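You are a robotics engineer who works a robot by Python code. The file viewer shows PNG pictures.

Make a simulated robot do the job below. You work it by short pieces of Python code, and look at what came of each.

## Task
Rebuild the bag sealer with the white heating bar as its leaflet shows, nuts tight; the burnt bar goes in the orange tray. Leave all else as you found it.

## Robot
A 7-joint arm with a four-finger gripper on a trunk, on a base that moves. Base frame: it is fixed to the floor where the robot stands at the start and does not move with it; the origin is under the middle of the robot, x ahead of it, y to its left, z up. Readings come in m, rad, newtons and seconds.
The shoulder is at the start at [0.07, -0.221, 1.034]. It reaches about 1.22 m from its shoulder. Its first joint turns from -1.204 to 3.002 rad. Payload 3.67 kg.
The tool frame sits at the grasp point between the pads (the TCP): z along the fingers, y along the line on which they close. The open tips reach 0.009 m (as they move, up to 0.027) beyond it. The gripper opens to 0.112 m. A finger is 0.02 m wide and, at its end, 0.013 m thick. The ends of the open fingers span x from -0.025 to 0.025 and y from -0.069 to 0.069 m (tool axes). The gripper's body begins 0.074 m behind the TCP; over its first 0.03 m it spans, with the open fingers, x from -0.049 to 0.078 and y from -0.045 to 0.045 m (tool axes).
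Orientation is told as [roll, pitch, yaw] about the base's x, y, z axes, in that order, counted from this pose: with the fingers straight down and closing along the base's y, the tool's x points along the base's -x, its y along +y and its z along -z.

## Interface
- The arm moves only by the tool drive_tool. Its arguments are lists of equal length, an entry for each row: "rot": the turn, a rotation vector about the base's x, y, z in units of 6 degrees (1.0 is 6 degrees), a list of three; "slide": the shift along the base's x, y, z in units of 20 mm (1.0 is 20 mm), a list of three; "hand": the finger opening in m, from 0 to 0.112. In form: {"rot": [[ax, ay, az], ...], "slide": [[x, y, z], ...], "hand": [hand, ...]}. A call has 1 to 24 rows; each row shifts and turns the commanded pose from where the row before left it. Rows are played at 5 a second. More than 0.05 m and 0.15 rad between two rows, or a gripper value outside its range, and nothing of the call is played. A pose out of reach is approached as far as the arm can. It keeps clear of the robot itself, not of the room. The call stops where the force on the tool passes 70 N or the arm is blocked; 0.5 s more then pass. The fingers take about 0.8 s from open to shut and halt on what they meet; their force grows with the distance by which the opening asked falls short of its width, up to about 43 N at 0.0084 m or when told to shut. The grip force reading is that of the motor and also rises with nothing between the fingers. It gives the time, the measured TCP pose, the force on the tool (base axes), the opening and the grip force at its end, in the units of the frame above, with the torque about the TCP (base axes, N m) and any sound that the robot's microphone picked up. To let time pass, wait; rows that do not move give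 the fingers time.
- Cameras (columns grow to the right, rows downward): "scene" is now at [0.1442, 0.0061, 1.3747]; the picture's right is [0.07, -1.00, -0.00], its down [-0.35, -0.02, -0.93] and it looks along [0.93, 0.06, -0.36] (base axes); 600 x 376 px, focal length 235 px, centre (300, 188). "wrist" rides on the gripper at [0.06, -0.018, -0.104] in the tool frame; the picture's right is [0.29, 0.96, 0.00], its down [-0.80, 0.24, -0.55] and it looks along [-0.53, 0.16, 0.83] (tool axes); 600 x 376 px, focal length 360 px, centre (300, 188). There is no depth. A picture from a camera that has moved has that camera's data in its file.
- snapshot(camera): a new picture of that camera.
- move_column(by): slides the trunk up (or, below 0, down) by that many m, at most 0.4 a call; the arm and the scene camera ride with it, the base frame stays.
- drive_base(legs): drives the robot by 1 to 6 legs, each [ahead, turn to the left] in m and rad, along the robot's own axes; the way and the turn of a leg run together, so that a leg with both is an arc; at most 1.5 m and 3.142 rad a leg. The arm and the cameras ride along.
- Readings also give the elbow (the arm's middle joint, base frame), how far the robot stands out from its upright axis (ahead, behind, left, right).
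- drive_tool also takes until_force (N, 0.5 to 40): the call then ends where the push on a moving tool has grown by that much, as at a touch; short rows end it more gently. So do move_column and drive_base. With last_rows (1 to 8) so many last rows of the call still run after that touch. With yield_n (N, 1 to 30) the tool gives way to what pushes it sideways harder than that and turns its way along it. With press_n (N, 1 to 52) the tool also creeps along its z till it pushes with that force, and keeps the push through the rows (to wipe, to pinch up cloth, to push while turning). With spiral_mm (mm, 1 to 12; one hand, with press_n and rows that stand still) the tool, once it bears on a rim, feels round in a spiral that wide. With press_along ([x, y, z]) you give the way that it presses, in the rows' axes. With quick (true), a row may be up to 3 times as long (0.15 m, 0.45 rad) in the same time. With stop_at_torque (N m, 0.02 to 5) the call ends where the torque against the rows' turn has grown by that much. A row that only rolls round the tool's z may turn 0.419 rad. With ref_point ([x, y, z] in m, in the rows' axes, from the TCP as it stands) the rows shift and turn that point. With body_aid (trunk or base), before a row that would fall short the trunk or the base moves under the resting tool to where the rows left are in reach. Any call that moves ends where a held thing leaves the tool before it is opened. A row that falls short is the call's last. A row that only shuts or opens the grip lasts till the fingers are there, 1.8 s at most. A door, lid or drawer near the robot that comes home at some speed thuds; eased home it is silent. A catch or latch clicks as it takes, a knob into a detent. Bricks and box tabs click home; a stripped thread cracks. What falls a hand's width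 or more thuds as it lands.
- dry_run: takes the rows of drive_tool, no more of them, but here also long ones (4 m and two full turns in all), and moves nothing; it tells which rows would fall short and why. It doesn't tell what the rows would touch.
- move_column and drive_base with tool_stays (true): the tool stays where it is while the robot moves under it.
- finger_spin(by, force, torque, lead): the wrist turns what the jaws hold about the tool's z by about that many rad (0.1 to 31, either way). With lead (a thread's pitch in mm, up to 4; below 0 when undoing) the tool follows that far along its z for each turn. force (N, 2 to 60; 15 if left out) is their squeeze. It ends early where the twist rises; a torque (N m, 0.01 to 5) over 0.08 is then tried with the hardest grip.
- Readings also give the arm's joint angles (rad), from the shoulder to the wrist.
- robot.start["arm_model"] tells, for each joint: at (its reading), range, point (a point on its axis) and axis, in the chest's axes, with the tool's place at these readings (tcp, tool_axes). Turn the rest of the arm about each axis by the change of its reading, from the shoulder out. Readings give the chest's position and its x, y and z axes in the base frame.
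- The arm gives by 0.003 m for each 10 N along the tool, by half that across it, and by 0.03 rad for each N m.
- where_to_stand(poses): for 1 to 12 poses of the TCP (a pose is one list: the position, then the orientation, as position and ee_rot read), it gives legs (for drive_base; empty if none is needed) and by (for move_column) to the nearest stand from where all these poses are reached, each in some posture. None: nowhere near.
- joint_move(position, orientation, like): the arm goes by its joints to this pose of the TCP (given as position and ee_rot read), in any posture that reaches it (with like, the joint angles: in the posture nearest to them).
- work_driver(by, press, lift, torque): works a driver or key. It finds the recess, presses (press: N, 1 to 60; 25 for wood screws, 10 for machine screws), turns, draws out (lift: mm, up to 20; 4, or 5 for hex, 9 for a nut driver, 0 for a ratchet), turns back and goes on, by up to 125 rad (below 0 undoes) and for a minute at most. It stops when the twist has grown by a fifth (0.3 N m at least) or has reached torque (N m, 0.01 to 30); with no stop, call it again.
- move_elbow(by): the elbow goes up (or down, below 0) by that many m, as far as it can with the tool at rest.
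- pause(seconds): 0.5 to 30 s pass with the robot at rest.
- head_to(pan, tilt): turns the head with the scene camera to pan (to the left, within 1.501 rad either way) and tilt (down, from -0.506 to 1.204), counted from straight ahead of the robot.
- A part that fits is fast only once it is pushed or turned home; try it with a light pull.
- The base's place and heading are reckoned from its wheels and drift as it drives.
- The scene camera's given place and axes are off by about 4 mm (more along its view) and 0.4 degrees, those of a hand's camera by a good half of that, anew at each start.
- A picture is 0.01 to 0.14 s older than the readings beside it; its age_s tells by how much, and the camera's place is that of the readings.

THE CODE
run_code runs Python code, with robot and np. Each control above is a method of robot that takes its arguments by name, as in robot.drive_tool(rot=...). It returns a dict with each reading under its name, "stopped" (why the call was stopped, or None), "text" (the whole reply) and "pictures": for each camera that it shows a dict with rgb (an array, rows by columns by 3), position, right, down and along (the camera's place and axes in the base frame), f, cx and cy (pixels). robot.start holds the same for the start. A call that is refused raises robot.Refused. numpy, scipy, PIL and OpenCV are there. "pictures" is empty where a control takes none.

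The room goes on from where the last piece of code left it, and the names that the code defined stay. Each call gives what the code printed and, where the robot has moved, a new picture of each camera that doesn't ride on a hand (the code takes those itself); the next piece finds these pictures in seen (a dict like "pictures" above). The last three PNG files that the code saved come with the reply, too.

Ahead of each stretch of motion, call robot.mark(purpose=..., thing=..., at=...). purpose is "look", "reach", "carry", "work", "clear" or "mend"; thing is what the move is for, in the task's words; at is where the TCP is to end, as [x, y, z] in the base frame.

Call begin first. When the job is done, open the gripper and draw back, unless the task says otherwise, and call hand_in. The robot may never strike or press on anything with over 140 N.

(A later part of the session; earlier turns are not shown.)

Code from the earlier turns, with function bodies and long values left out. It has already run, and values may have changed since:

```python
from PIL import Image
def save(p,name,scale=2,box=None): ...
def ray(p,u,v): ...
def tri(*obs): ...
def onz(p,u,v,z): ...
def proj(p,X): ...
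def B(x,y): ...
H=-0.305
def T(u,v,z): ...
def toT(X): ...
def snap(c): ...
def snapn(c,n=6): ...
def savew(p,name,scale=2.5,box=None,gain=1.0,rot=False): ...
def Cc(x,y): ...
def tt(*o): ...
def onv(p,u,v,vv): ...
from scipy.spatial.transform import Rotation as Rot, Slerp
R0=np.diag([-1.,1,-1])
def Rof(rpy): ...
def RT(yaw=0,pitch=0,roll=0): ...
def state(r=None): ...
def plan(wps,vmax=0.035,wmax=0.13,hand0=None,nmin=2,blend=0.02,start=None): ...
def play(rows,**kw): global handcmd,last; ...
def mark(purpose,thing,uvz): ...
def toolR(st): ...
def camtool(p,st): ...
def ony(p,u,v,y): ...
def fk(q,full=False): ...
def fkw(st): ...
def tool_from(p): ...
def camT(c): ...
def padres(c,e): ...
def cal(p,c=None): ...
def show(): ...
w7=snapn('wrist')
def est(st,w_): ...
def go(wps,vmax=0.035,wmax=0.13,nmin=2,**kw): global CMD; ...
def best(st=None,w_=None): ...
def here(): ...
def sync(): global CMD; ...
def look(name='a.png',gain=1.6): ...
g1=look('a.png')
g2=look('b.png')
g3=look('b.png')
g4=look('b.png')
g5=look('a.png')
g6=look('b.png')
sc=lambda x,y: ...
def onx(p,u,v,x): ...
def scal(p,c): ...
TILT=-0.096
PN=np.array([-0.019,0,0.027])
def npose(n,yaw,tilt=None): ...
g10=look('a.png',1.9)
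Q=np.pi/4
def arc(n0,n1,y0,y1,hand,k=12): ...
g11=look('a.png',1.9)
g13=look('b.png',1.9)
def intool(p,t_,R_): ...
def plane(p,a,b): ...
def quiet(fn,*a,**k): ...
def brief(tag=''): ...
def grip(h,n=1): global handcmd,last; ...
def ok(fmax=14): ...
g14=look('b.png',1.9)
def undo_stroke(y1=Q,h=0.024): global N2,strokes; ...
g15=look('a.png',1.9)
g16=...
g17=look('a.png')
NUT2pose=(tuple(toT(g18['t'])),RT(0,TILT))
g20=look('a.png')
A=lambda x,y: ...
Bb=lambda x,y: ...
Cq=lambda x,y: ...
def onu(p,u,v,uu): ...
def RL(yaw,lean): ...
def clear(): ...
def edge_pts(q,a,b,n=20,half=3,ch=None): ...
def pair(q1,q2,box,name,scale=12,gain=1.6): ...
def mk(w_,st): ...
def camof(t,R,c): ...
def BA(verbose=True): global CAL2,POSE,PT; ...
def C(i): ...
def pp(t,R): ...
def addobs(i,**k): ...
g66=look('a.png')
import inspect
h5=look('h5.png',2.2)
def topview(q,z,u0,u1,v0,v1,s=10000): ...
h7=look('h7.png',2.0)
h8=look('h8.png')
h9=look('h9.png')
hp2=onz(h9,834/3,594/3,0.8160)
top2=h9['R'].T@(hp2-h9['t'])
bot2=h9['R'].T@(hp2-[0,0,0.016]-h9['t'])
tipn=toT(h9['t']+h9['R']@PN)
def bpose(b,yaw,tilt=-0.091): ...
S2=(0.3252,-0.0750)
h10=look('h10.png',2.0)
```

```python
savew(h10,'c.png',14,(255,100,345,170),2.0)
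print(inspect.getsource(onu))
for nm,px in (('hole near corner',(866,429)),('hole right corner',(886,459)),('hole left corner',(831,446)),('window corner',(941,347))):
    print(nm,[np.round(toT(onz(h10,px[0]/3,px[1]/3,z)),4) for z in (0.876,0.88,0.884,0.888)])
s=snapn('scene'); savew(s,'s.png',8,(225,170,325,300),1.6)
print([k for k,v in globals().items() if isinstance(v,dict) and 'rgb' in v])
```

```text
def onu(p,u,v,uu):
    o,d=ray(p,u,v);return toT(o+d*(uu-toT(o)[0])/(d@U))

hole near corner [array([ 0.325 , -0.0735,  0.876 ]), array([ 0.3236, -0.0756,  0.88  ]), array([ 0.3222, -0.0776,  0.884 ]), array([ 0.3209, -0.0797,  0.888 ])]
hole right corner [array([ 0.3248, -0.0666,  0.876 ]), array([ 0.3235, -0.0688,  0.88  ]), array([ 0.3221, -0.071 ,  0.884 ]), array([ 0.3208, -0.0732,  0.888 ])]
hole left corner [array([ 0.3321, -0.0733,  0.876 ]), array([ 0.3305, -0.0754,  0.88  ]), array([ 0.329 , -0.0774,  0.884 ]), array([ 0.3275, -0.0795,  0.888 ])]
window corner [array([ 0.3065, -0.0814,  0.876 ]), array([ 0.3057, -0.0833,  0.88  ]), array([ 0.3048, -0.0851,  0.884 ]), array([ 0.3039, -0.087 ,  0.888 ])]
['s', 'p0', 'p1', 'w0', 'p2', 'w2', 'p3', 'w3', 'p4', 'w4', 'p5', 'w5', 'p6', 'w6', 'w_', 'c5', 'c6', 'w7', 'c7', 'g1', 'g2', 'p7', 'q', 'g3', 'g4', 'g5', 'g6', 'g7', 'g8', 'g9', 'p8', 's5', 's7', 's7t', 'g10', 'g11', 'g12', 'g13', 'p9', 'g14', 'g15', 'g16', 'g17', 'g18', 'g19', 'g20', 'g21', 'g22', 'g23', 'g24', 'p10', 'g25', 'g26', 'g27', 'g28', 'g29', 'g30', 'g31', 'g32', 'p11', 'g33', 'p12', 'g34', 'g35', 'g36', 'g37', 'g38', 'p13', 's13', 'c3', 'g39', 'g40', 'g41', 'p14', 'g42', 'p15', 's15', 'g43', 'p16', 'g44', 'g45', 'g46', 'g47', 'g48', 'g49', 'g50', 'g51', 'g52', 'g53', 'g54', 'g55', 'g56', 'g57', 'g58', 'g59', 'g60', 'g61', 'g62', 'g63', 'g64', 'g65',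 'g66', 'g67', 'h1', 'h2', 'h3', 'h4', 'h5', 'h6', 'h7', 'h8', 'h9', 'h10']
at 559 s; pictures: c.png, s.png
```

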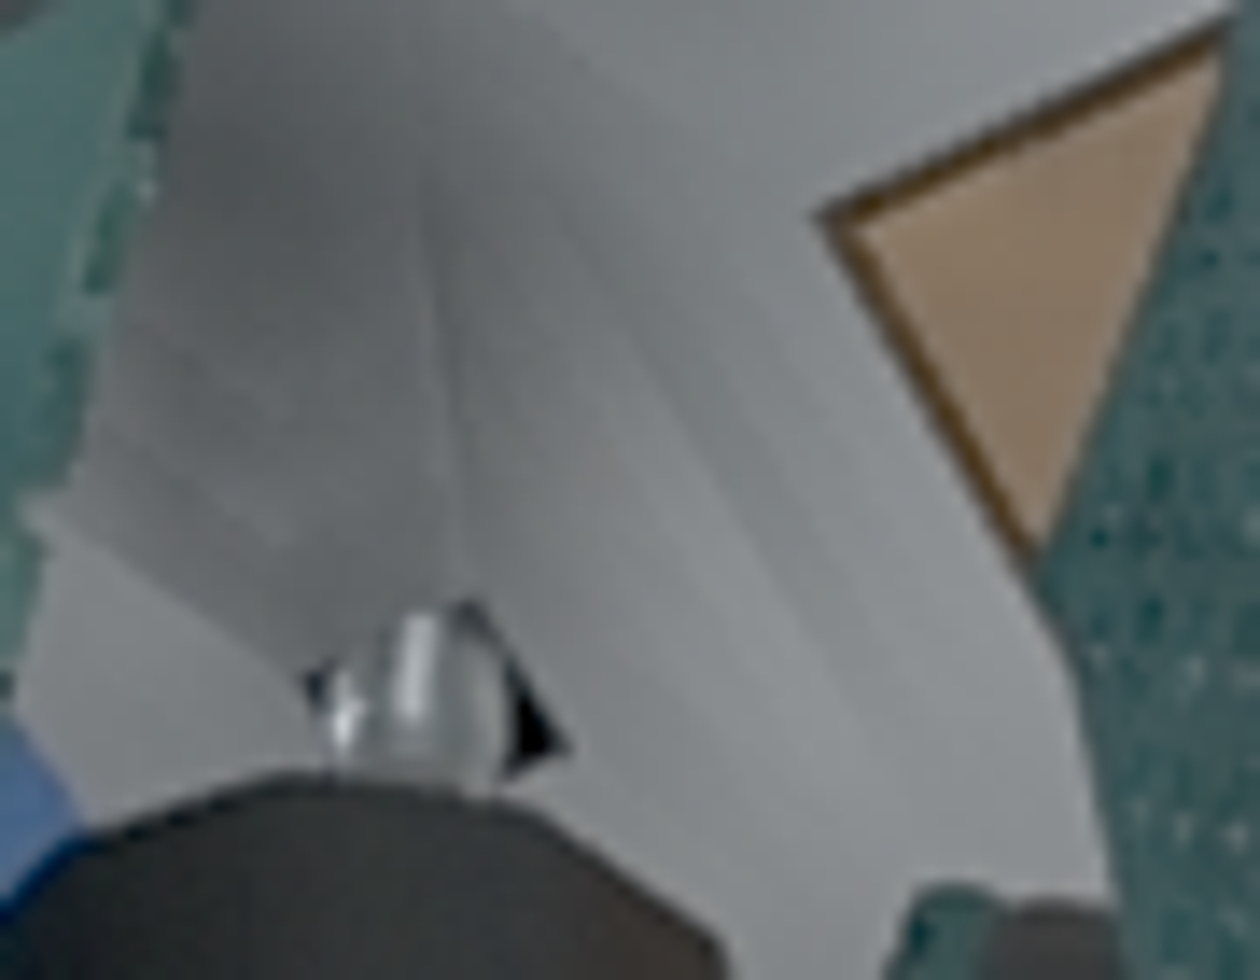

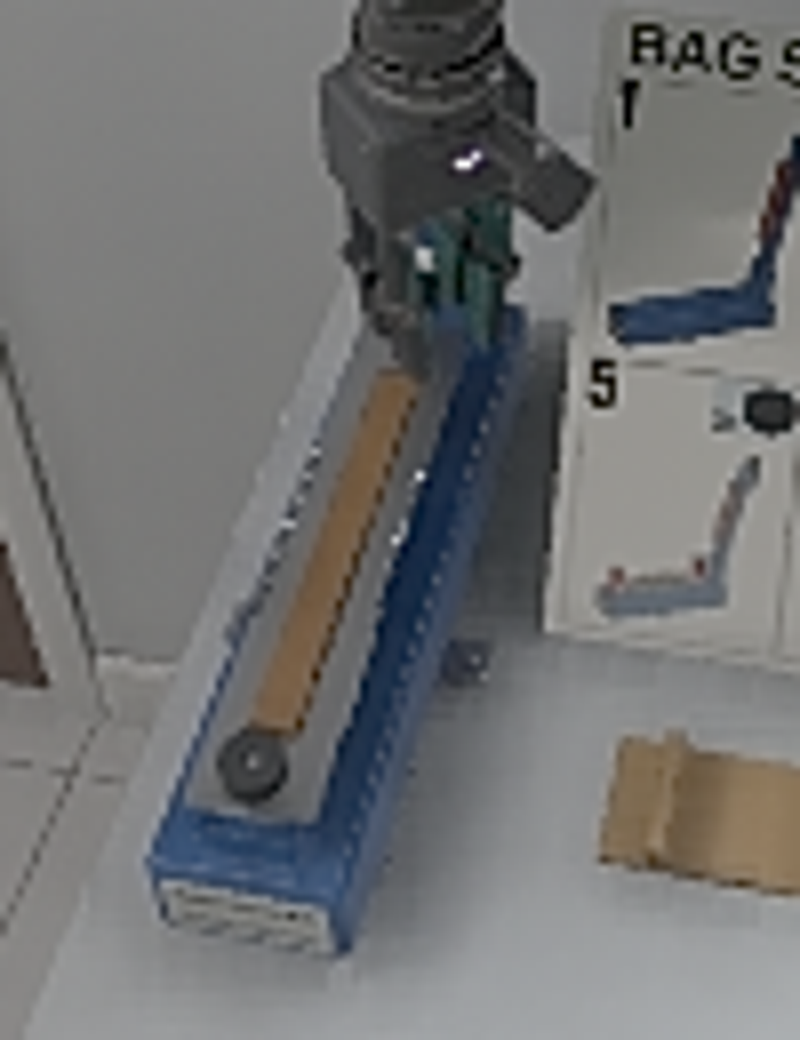

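```python
for k in ('g10','g11','g12','g13','g14','g15','g16','g17','g20','g21','g22','g60','g61','g62','g63','g64','g65','g66'):
    q=globals()[k]; print(k,toT(q['t']),np.round(Rot.from_matrix(q['R']@R0.T).as_euler('xyz')-[0,0,H],3))
savew(g17,'a.png',3,None,2.0); savew(g16,'b.png',3,None,2.0)
```

```text
g10 [ 0.2996 -0.0765  0.9319] [ 0.004 -0.094 -0.003]
g11 [ 0.3097 -0.0601  0.9122] [-0.004 -0.094 -0.791]
g12 [ 0.3096 -0.0602  0.9123] [ 0.001 -0.096 -0.79 ]
g13 [ 0.3048 -0.0808  0.913 ] [ 0.001 -0.093  0.249]
g14 [ 0.3095 -0.091   0.9133] [ 0.001 -0.099  0.783]
g15 [ 0.3038 -0.0754  0.9132] [ 0.004 -0.098 -0.002]
g16 [ 0.3037 -0.0752  0.9186] [ 0.002 -0.096 -0.007]
g17 [ 0.0495 -0.2757  0.8457] [ 0.002 -0.097 -0.008]
g20 [ 0.1095 -0.0996  0.9799] [-0.001  0.001  0.001]
g21 [ 0.2047 -0.0766  0.9309] [-0.002  0.001  0.002]
g22 [ 0.2059 -0.0761  0.8989] [-0.001  0.002  0.001]
g60 [ 0.135  -0.1003  0.9588] [ 0.004 -0.002  0.1  ]
g61 [ 0.0789 -0.7648  0.827 ] [-0.001  0.002  1.568]
g62 [ 0.0792 -0.7649  0.8266] [0.    0.002 1.568]
g63 [ 0.2042 -0.0731  0.9361] [-0.001  0.002 -0.006]
g64 [ 0.2057 -0.0729  0.921 ] [-0.002  0.003 -0.006]
g65 [ 0.2061 -0.0755  0.9   ] [ 0.001  0.002 -0.005]
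g66 [ 0.1268 -0.102   0.9553] [0.002 0.003 0.099]
at 559 s; pictures: a.png, b.png
```

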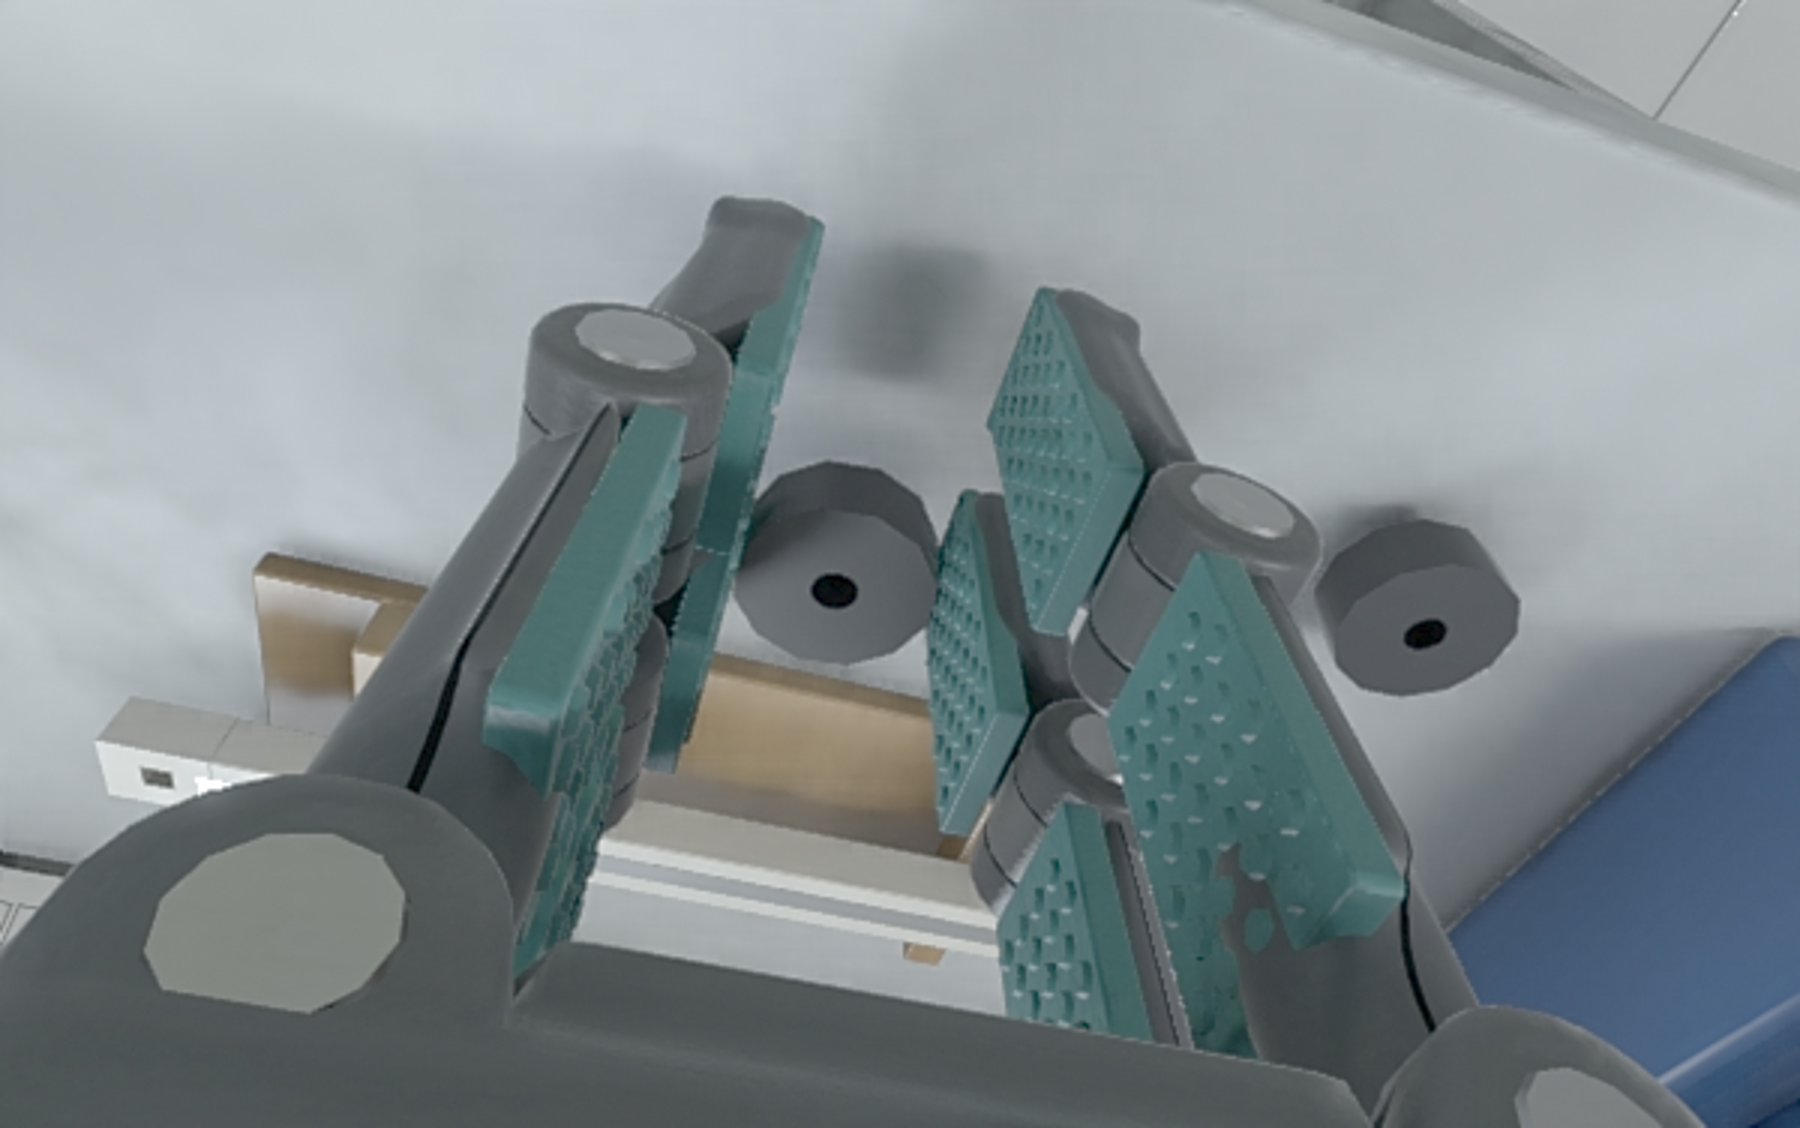

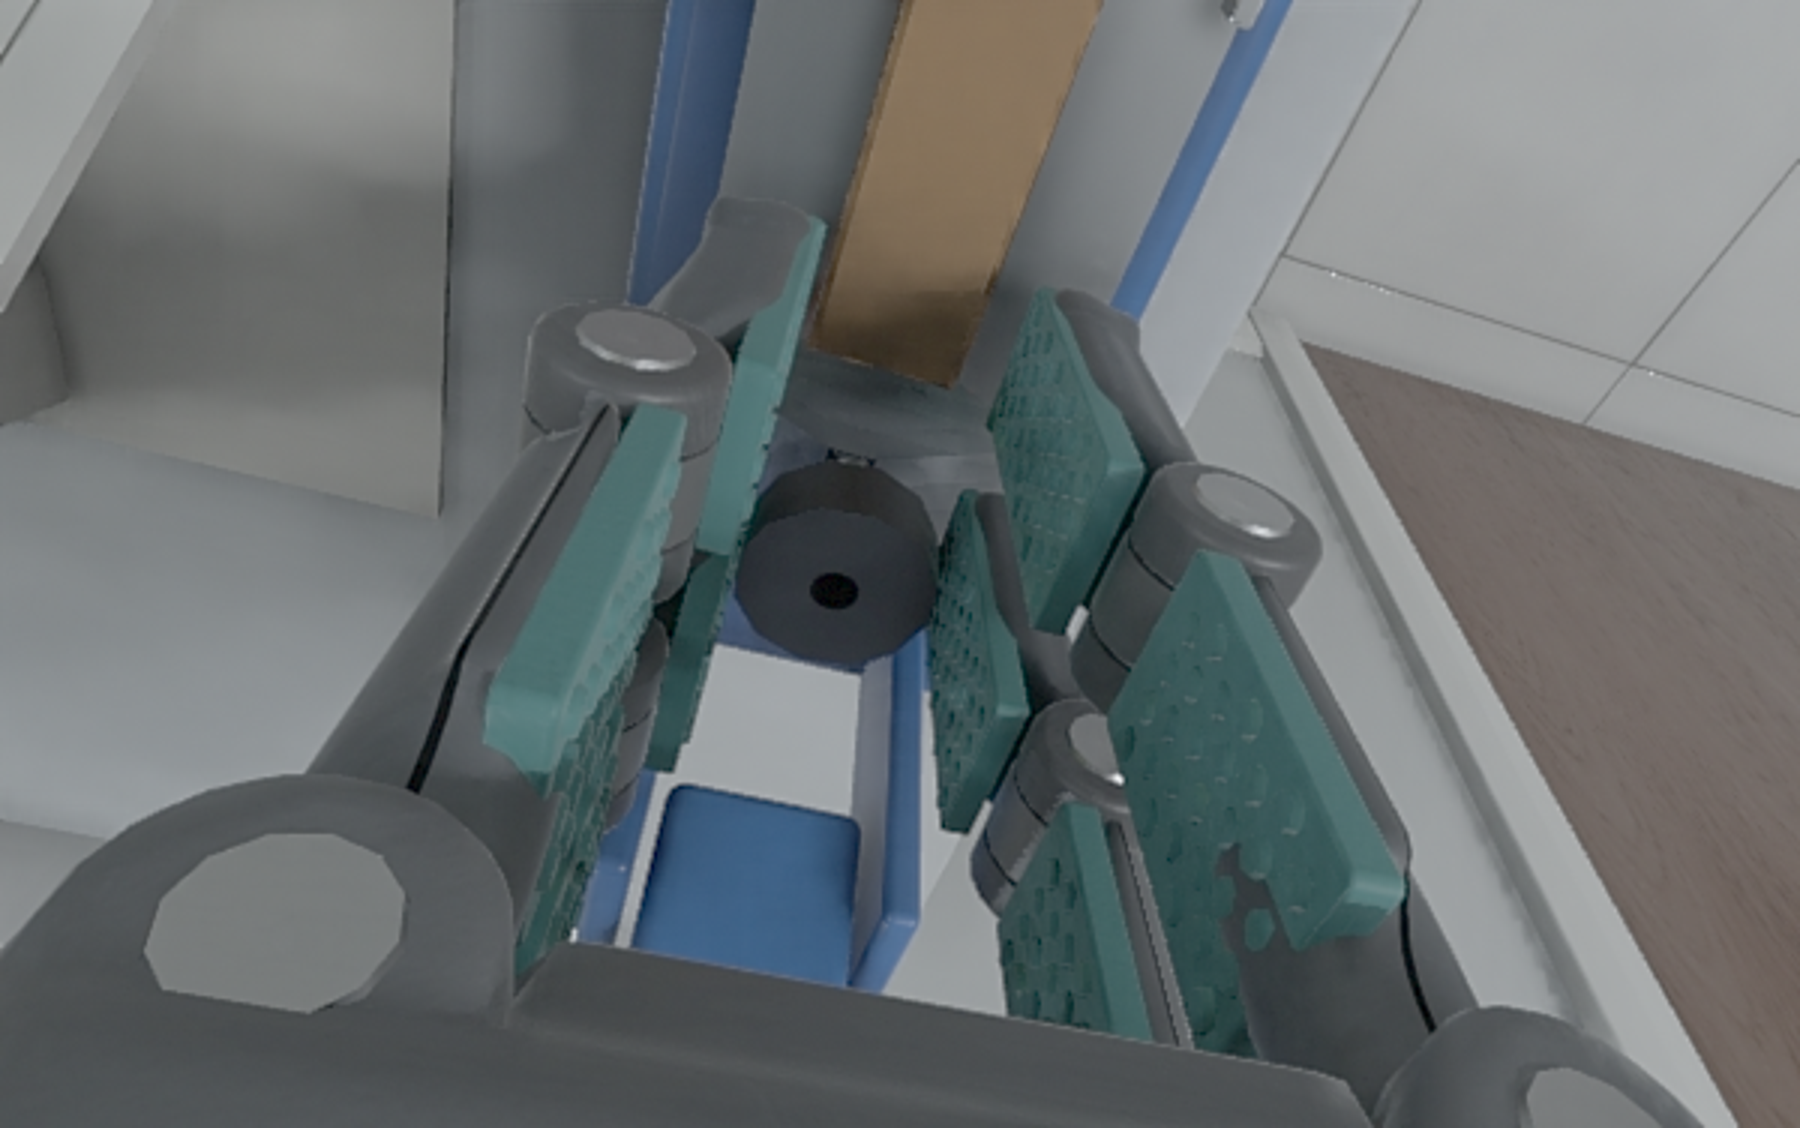

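```python
for nm,px in (('hole L',(828,449)),('hole R',(876,459)),('win R',(952,389))):
    print(nm,[np.round(toT(onz(g16,px[0]/3,px[1]/3,z)),4) for z in (0.876,0.88)])
savew(g14,'a.png',3,None,2.0)
print('base corner h10',toT(onz(h10,452/3,325/3,0.858)), 'base bottom edge',toT(onz(h10,900/3,2/3,0.80)),toT(onz(h10,530/3,220/3,0.80)))
print('frame edge h10',[toT(onz(h10,x/3,y/3,0.876)) for x,y in ((815,294),(1255,66))])
print('bed edge h10',[toT(onz(h10,x/3,y/3,0.858)) for x,y in ((830,262),(1300,15))])
print('rail end',toT(onz(h10,1262/3,72/3,0.876)), toT(onz(h10,1354/3,378/3,0.876)))
savew(g66,'b.png',3,None,2.0)
```

```text
hole L [array([ 0.3212, -0.0795,  0.876 ]), array([ 0.3186, -0.0799,  0.88  ])]
hole R [array([ 0.3208, -0.0721,  0.876 ]), array([ 0.3182, -0.0726,  0.88  ])]
win R [array([ 0.3058, -0.0647,  0.876 ]), array([ 0.3036, -0.0655,  0.88  ])]
base corner h10 [ 0.3868 -0.1177  0.858 ] base bottom edge [ 0.297  -0.1171  0.8   ] [ 0.3911 -0.1169  0.8   ]
frame edge h10 [array([ 0.32  , -0.0988,  0.876 ]), array([ 0.2492, -0.0995,  0.876 ])]
bed edge h10 [array([ 0.3203, -0.0963,  0.858 ]), array([ 0.2389, -0.0971,  0.858 ])]
rail end [ 0.2486 -0.0983  0.876 ] [ 0.2489 -0.0452  0.876 ]
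at 559 s; pictures: a.png, b.png
```

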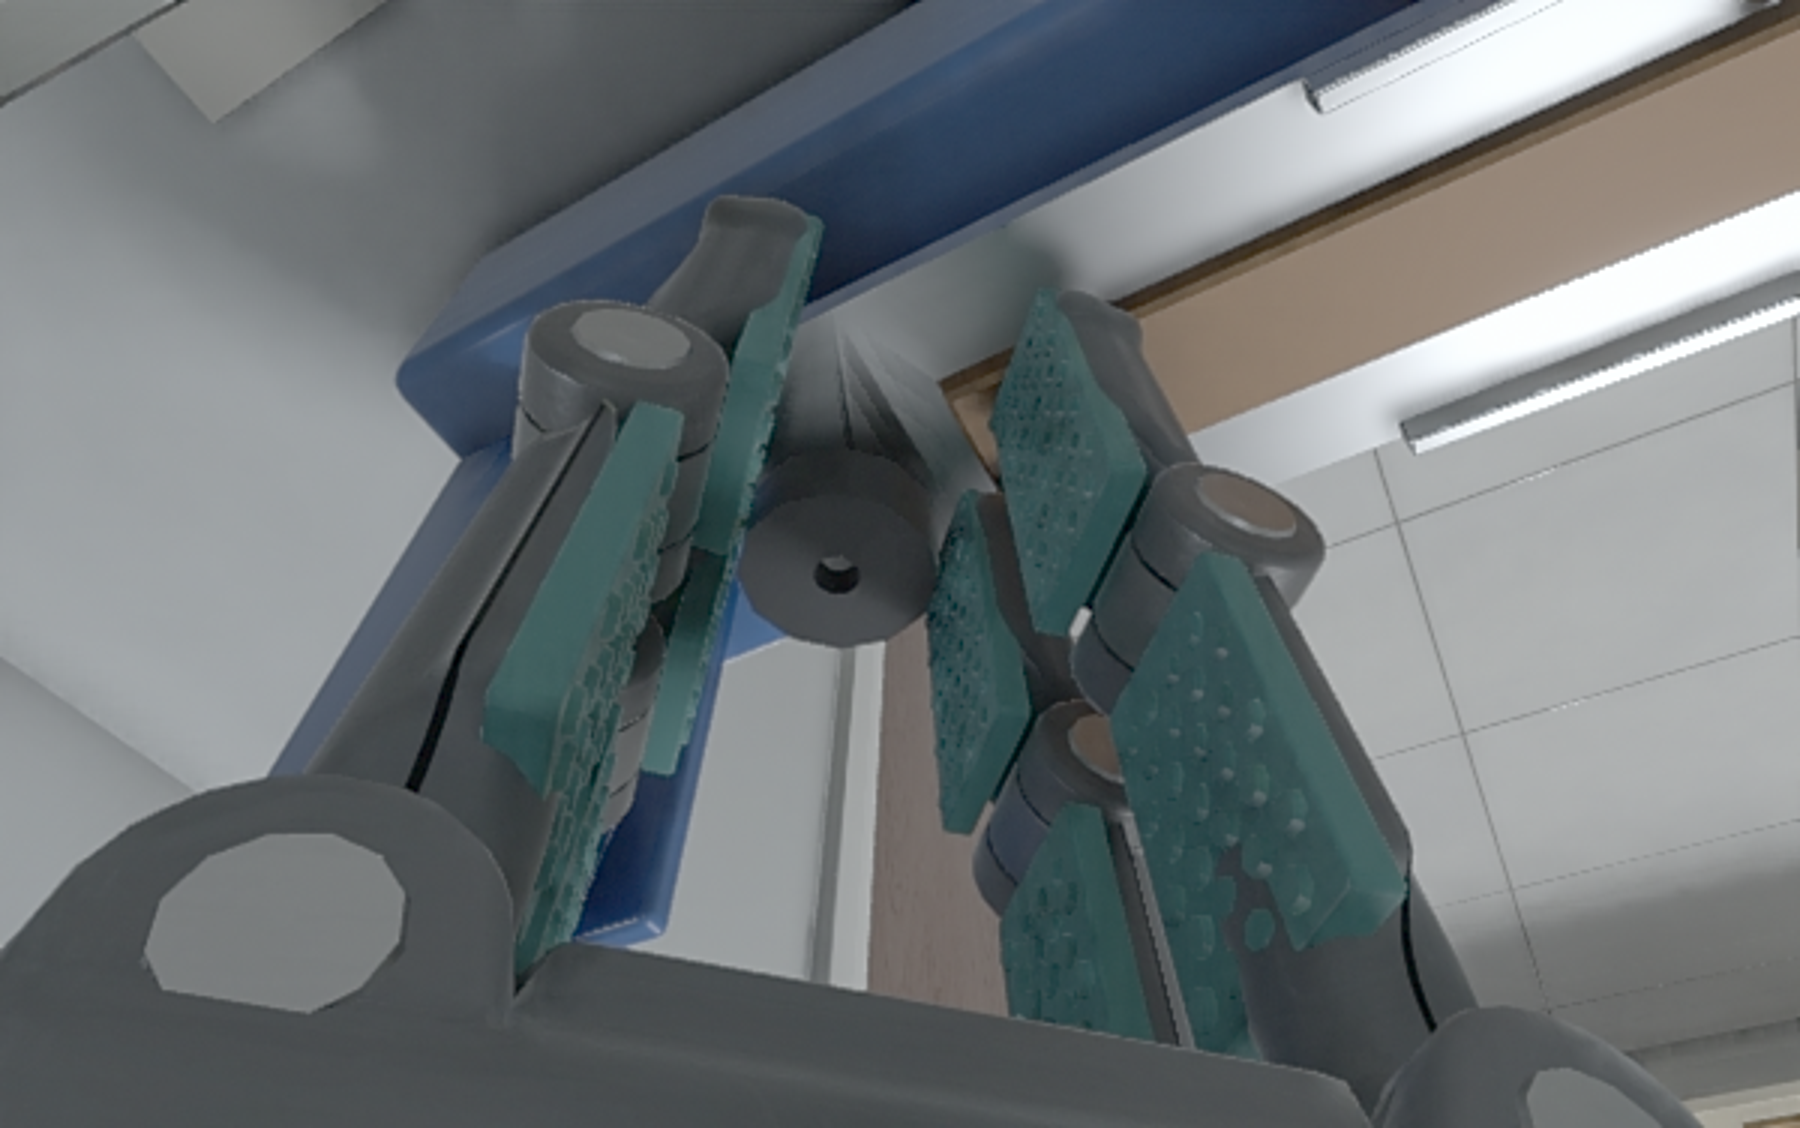

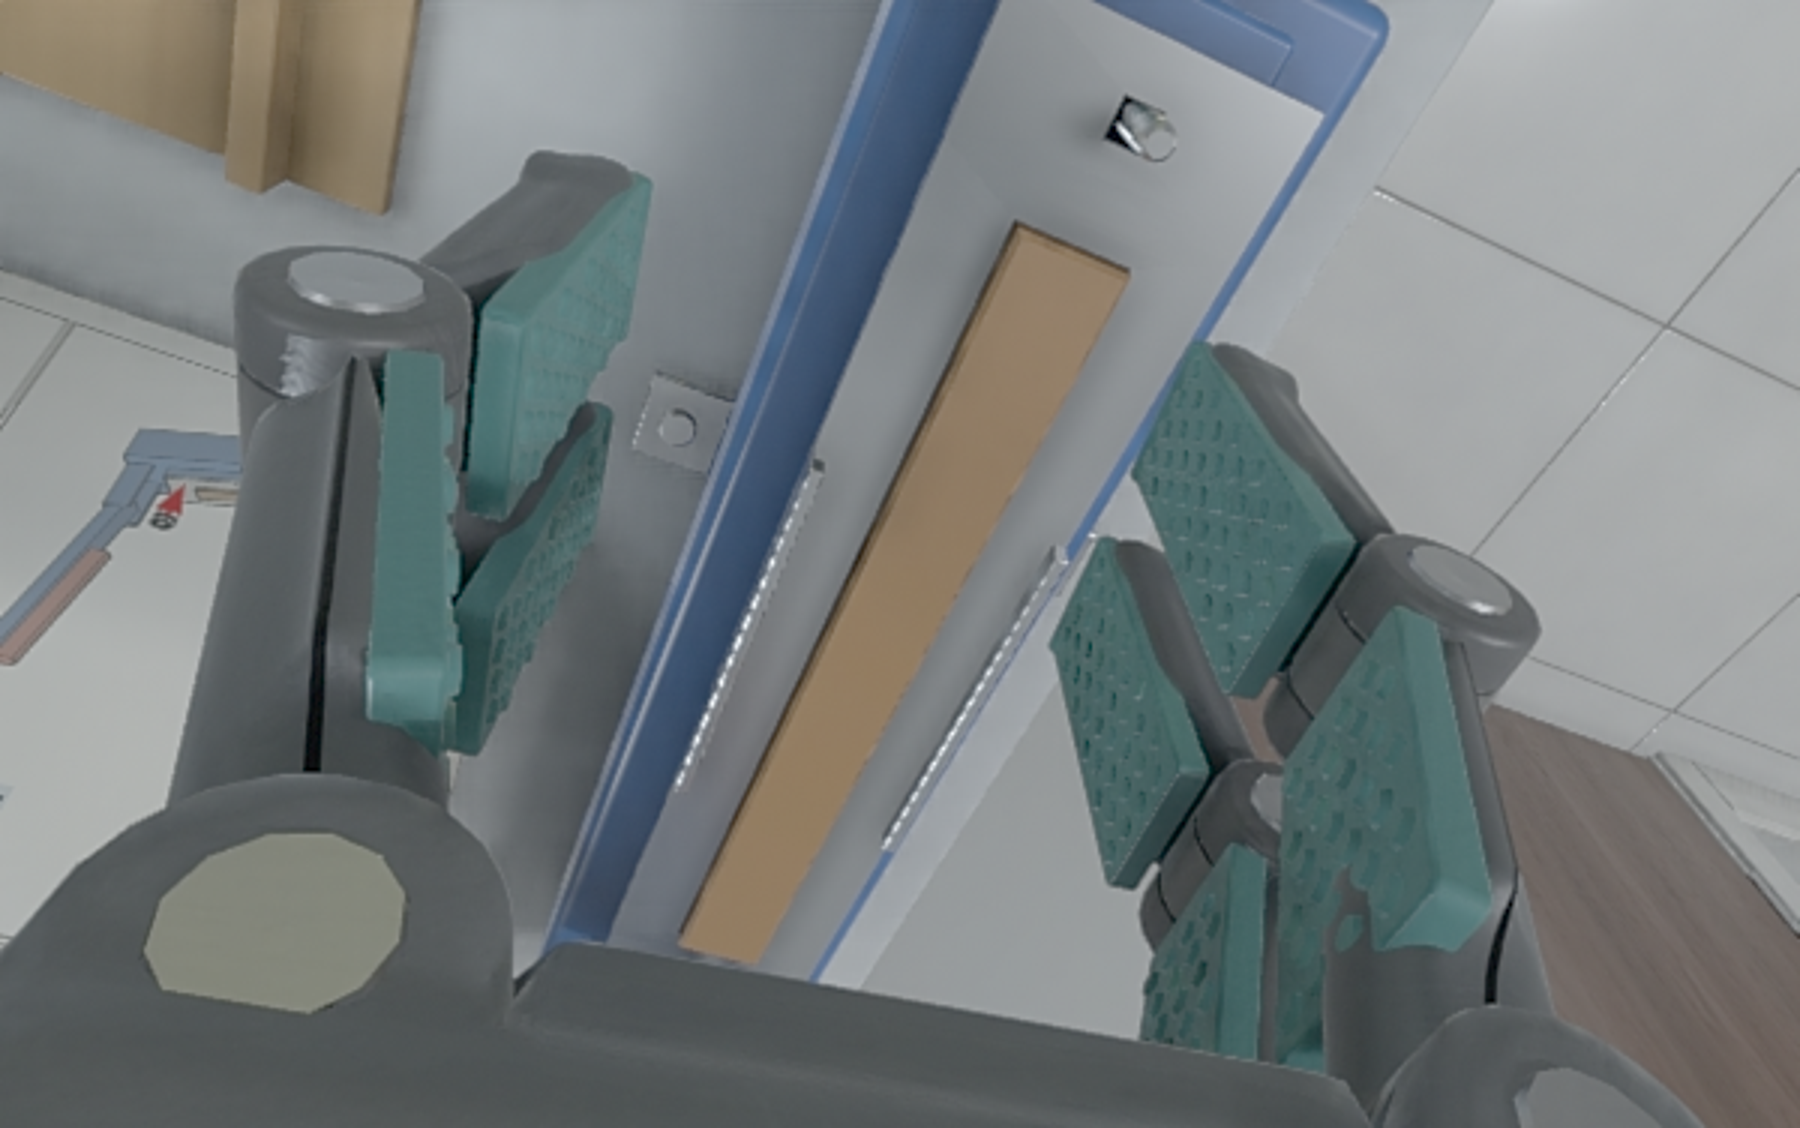

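```python
ims=[topview(q,z,0.17,0.36,-0.125,-0.03,4500) for q,z in ((g14,0.876),(h10,0.876),(g14,0.8815),(h10,0.8815))]
o=np.concatenate(ims,1)
for k in range(4):
    for v in (-0.102,-0.086,-0.064,-0.048):
        o[::3,k*ims[0].shape[1]+int((-0.03-v)*4500)]=[255,0,0]
Image.fromarray(o).save('tv.png')
print('base corner g14',toT(onz(g14,397/3,378/3,0.858)), 'base bottom edge',toT(onz(g14,918/3,2/3,0.80)),toT(onz(g14,482/3,256/3,0.80)))
print('rail end',toT(onz(g14,1310/3,90/3,0.876)), toT(onz(g14,1403/3,427/3,0.876)))
print('cam',toT(g14['position']),toT(h10['position']))
savew(h7,'c.png',6,(0,40,340,280),1.8)
```

```text
base corner g14 [ 0.3846 -0.1185  0.858 ] base bottom edge [ 0.2916 -0.117   0.8   ] [ 0.3924 -0.1175  0.8   ]
rail end [ 0.2477 -0.1008  0.876 ] [ 0.2483 -0.0496  0.876 ]
cam [ 0.2693 -0.154   1.009 ] [ 0.2709 -0.1549  1.0355]
at 559 s; pictures: tv.png
```

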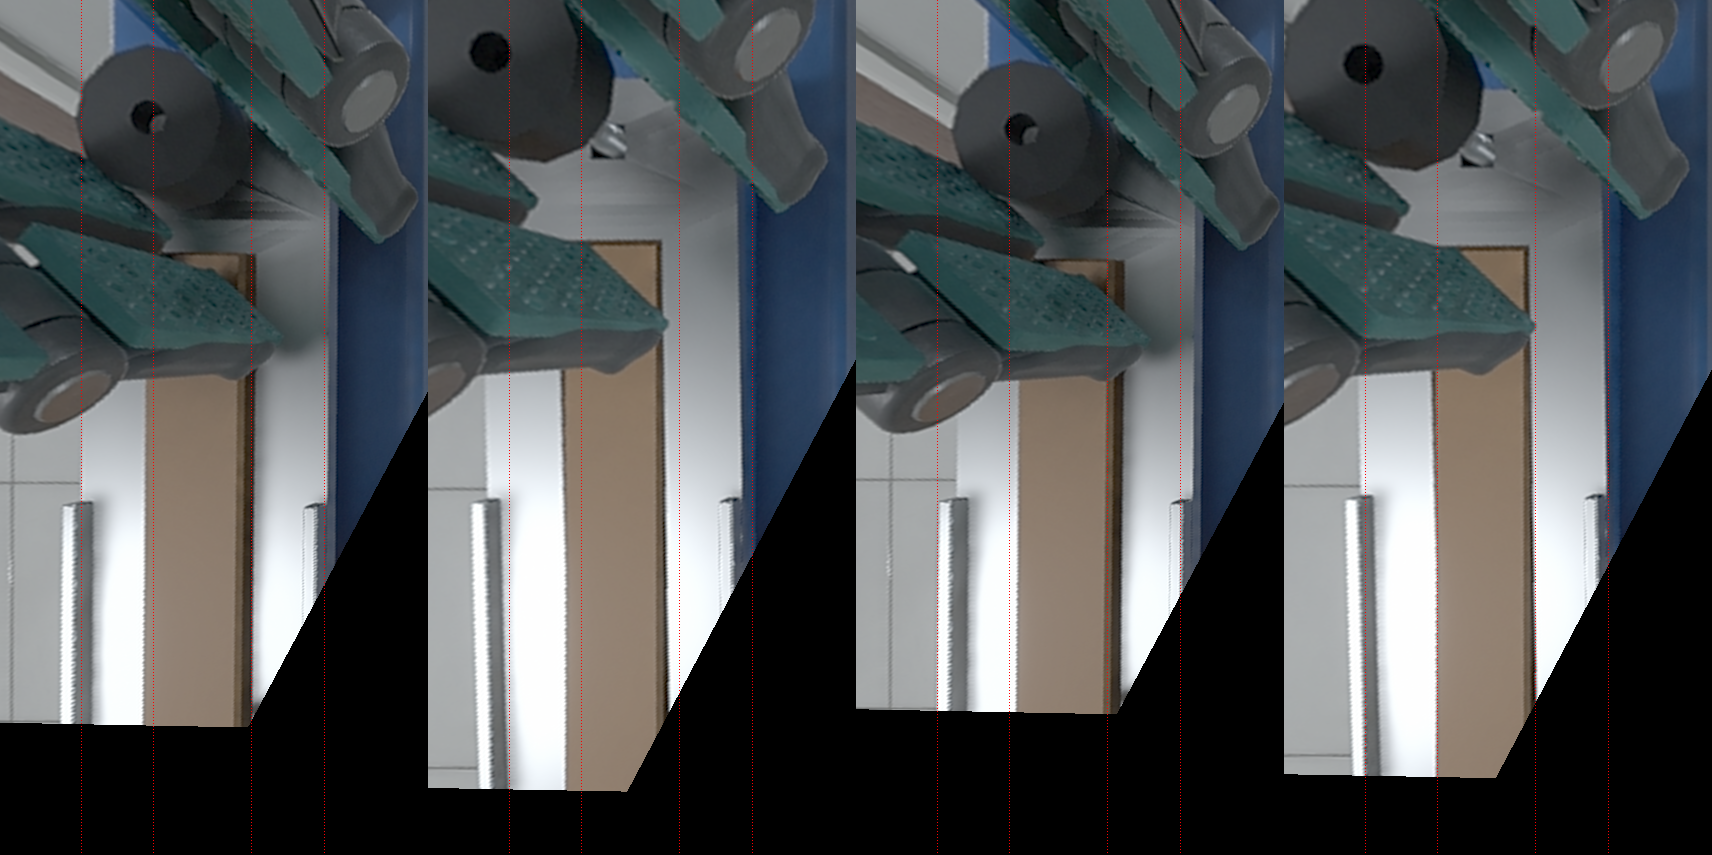

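```python
ims=[topview(q,0.876,0.06,0.26,-0.125,-0.03,4000) for q in (g1,g66,h5,h7)]
o=np.concatenate(ims,1)
for k in range(4):
    for v in (-0.102,-0.086,-0.064,-0.048):
        o[::2,k*ims[0].shape[1]+int((-0.03-v)*4000)]=[255,0,0]
Image.fromarray(o).save('tv.png')
print([toT(q['position']) for q in (g1,g66,h5,h7)])
ims=[topview(q,0.893,0.078,0.093,-0.082,-0.067,30000) for q in (w7,g1,g2,h7)]
Image.fromarray(np.clip(np.concatenate(ims,1)*1.8,0,255).astype(np.uint8)).save('tv2.png')
```

```text
[array([ 0.0218, -0.0904,  1.0116]), array([ 0.066 , -0.1249,  1.0579]), array([ 0.0259, -0.1028,  1.0159]), array([ 0.0514, -0.13  ,  1.014 ])]
at 559 s; pictures: tv.png, tv2.png
```

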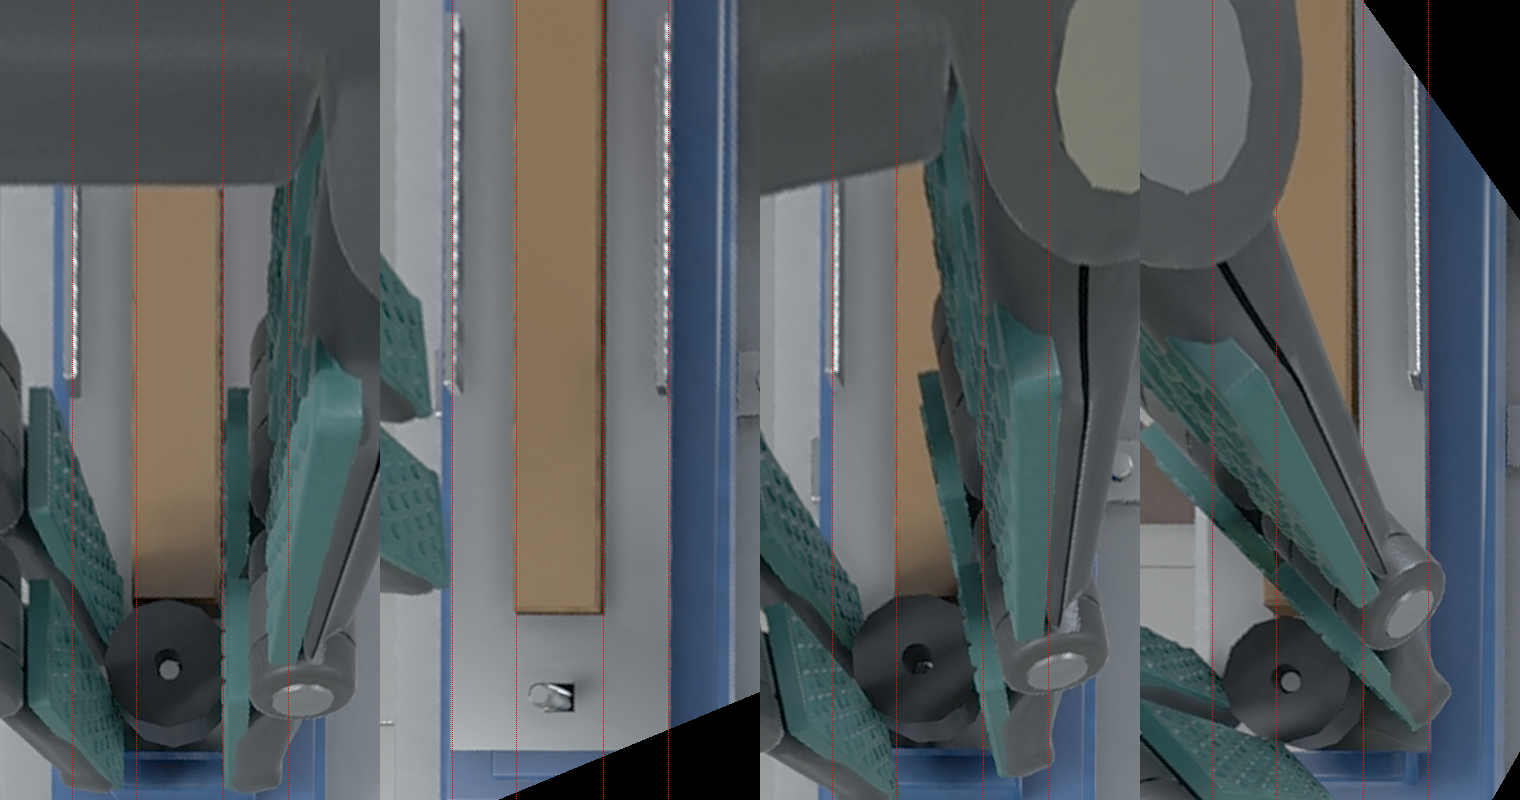

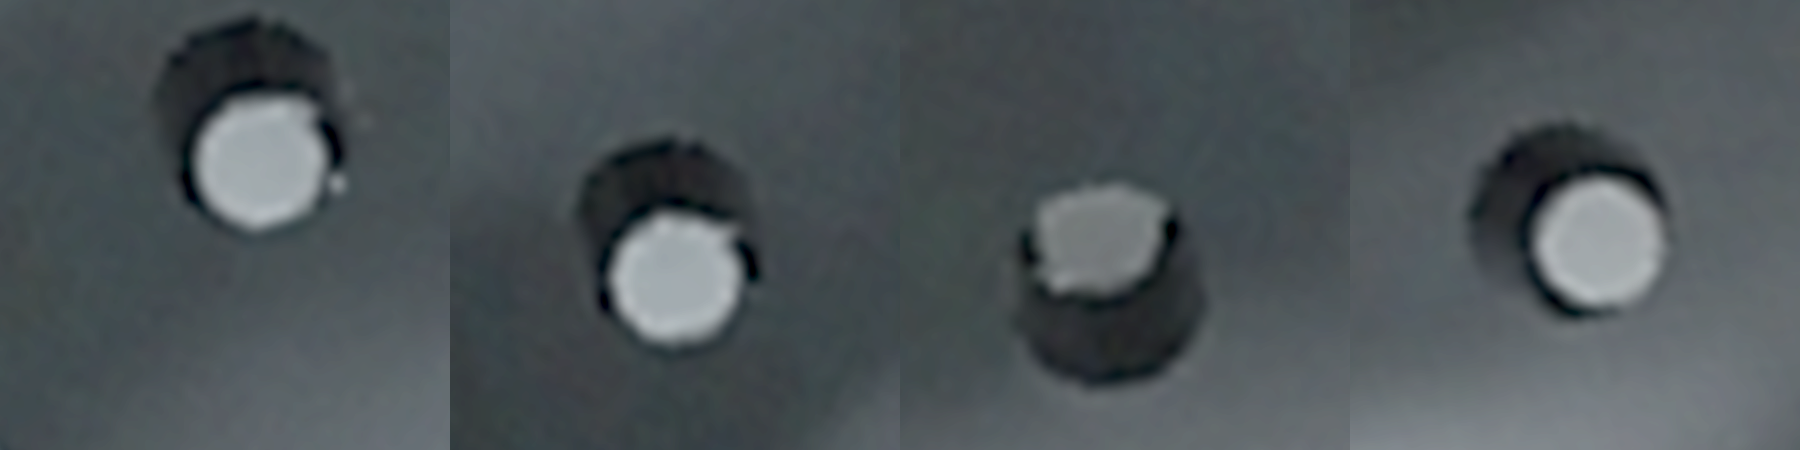

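```python
for k in ('g2','g3','g4','g5','g6','g7','g8','g9'):
    q=globals()[k]; print(k,toT(q['t']) if 't' in q else toT(q['position']))
ims=[topview(q,0.876,0.17,0.36,-0.125,-0.03,4000) for q in (g10,g11,g13,g15,g16)]
o=np.concatenate(ims,1)
for k in range(5):
    for v in (-0.102,-0.086,-0.064,-0.048):
        o[::2,k*ims[0].shape[1]+int((-0.03-v)*4000)]=[255,0,0]
Image.fromarray(o).save('tv.png')
ims=[topview(q,0.876,0.06,0.25,-0.125,-0.03,4000) for q in (g3,g4,g5,g6,g20)]
o=np.concatenate(ims,1)
for k in range(5):
    for v in (-0.102,-0.086,-0.064,-0.048):
        o[::2,k*ims[0].shape[1]+int((-0.03-v)*4000)]=[255,0,0]
Image.fromarray(o).save('tv2.png')
```

```text
g2 [ 0.0851 -0.0739  0.9131]
g3 [ 0.0857 -0.0741  0.9125]
g4 [ 0.0854 -0.0738  0.9188]
g5 [ 0.0643 -0.1873  0.8487]
g6 [ 0.0649 -0.1847  0.8316]
g7 [ 0.0649 -0.1848  0.8313]
g8 [ 0.1207 -0.136   0.9758]
g9 [ 0.2958 -0.0748  0.9899]
at 559 s; pictures: tv.png, tv2.png
```

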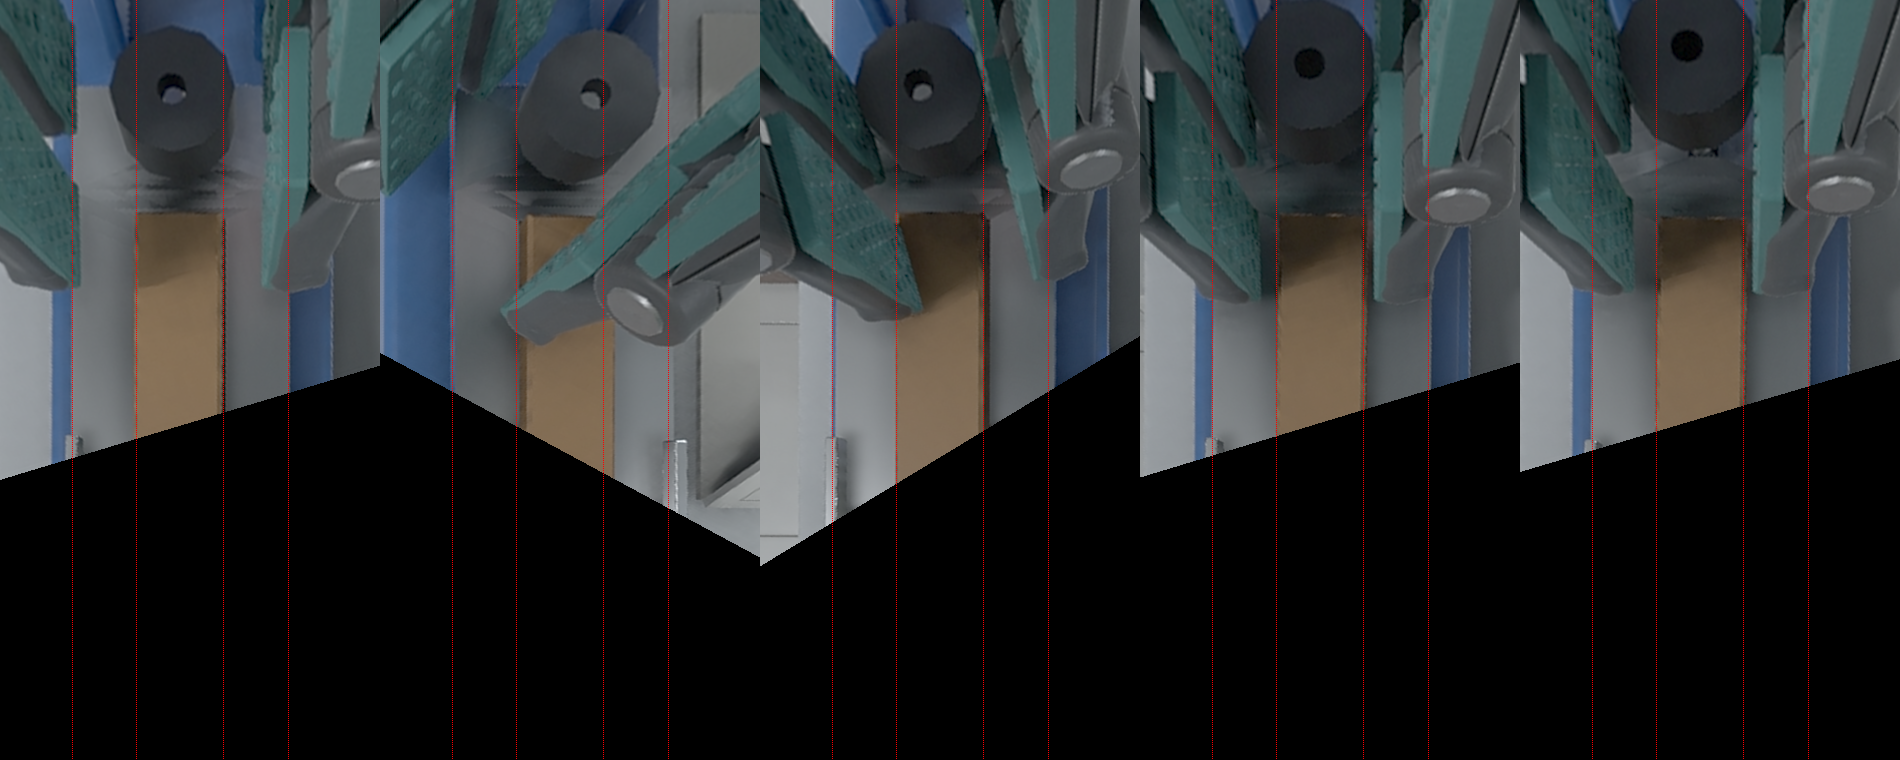

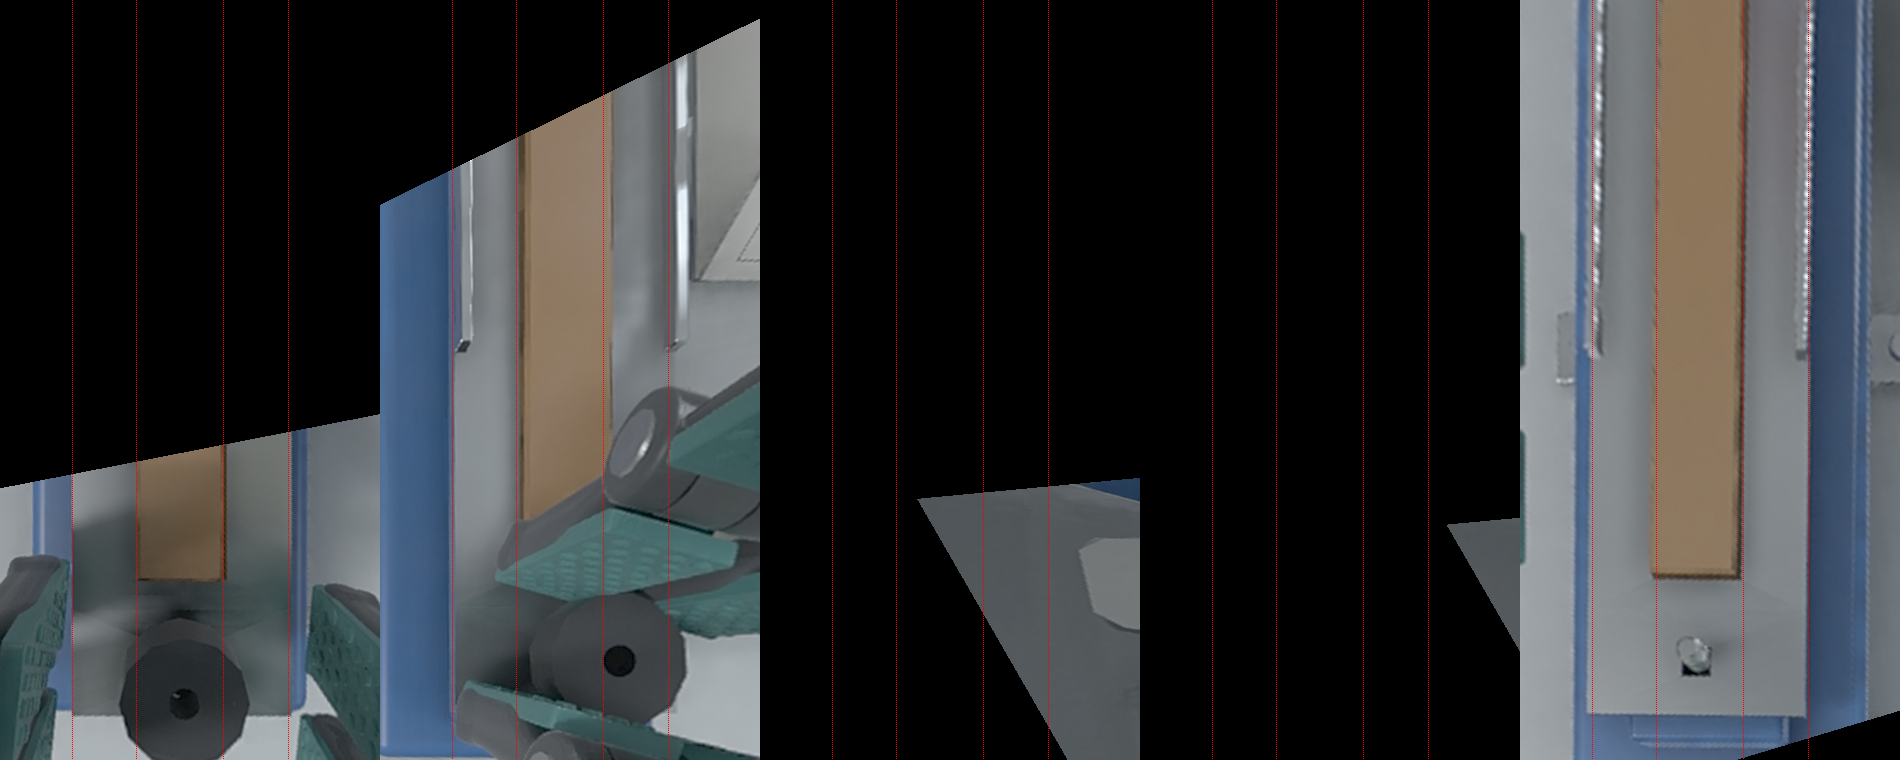

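```python
sync()
S2=(0.3258,-0.0751)
go([bpose(S2+(0.897,),Q)+(None,),bpose(S2+(0.8925,),Q)+(None,)],vmax=0.006); brief()
h11=look('h11.png',2.0)
print('nut bottom',toT(h11['t']+h11['R']@bot2))
for z in (0.8905,0.884,0.876): print('stud px',z,proj(h11,T(*S2,z))*3)
```

```text
t 560.8 uvz [ 0.3083 -0.0907  0.9247] rpy [ 0.003 -0.094  0.788] F [-0.5 -0.5 -0.6] Tq [-0.02, -0.01, 0.03] w 0.0282 gf 38.0 stop None
    ['joint angles: [1.89, -0.014, 0.942, 1.504, -1.192, -0.918, 0.52]', "joints allow a turn about the tool's z of: [2.793, -3.491]"]
    true uvz [ 0.3092 -0.0913  0.9248] rpy [ 0.0034 -0.0927  0.7873]
 560.8 F [-0.5 -0.5 -0.6] Tq [-0.02, -0.01, 0.03] w 0.0282 38.0 elb [ 0.1448 -0.4916  1.3939] None []
nut bottom [ 0.3251 -0.075   0.8929]
stud px 0.8905 [838.5245 515.8213]
stud px 0.884 [841.1964 490.8863]
stud px 0.876 [844.271  462.1935]
at 561 s; pictures: scene, h11.png
```

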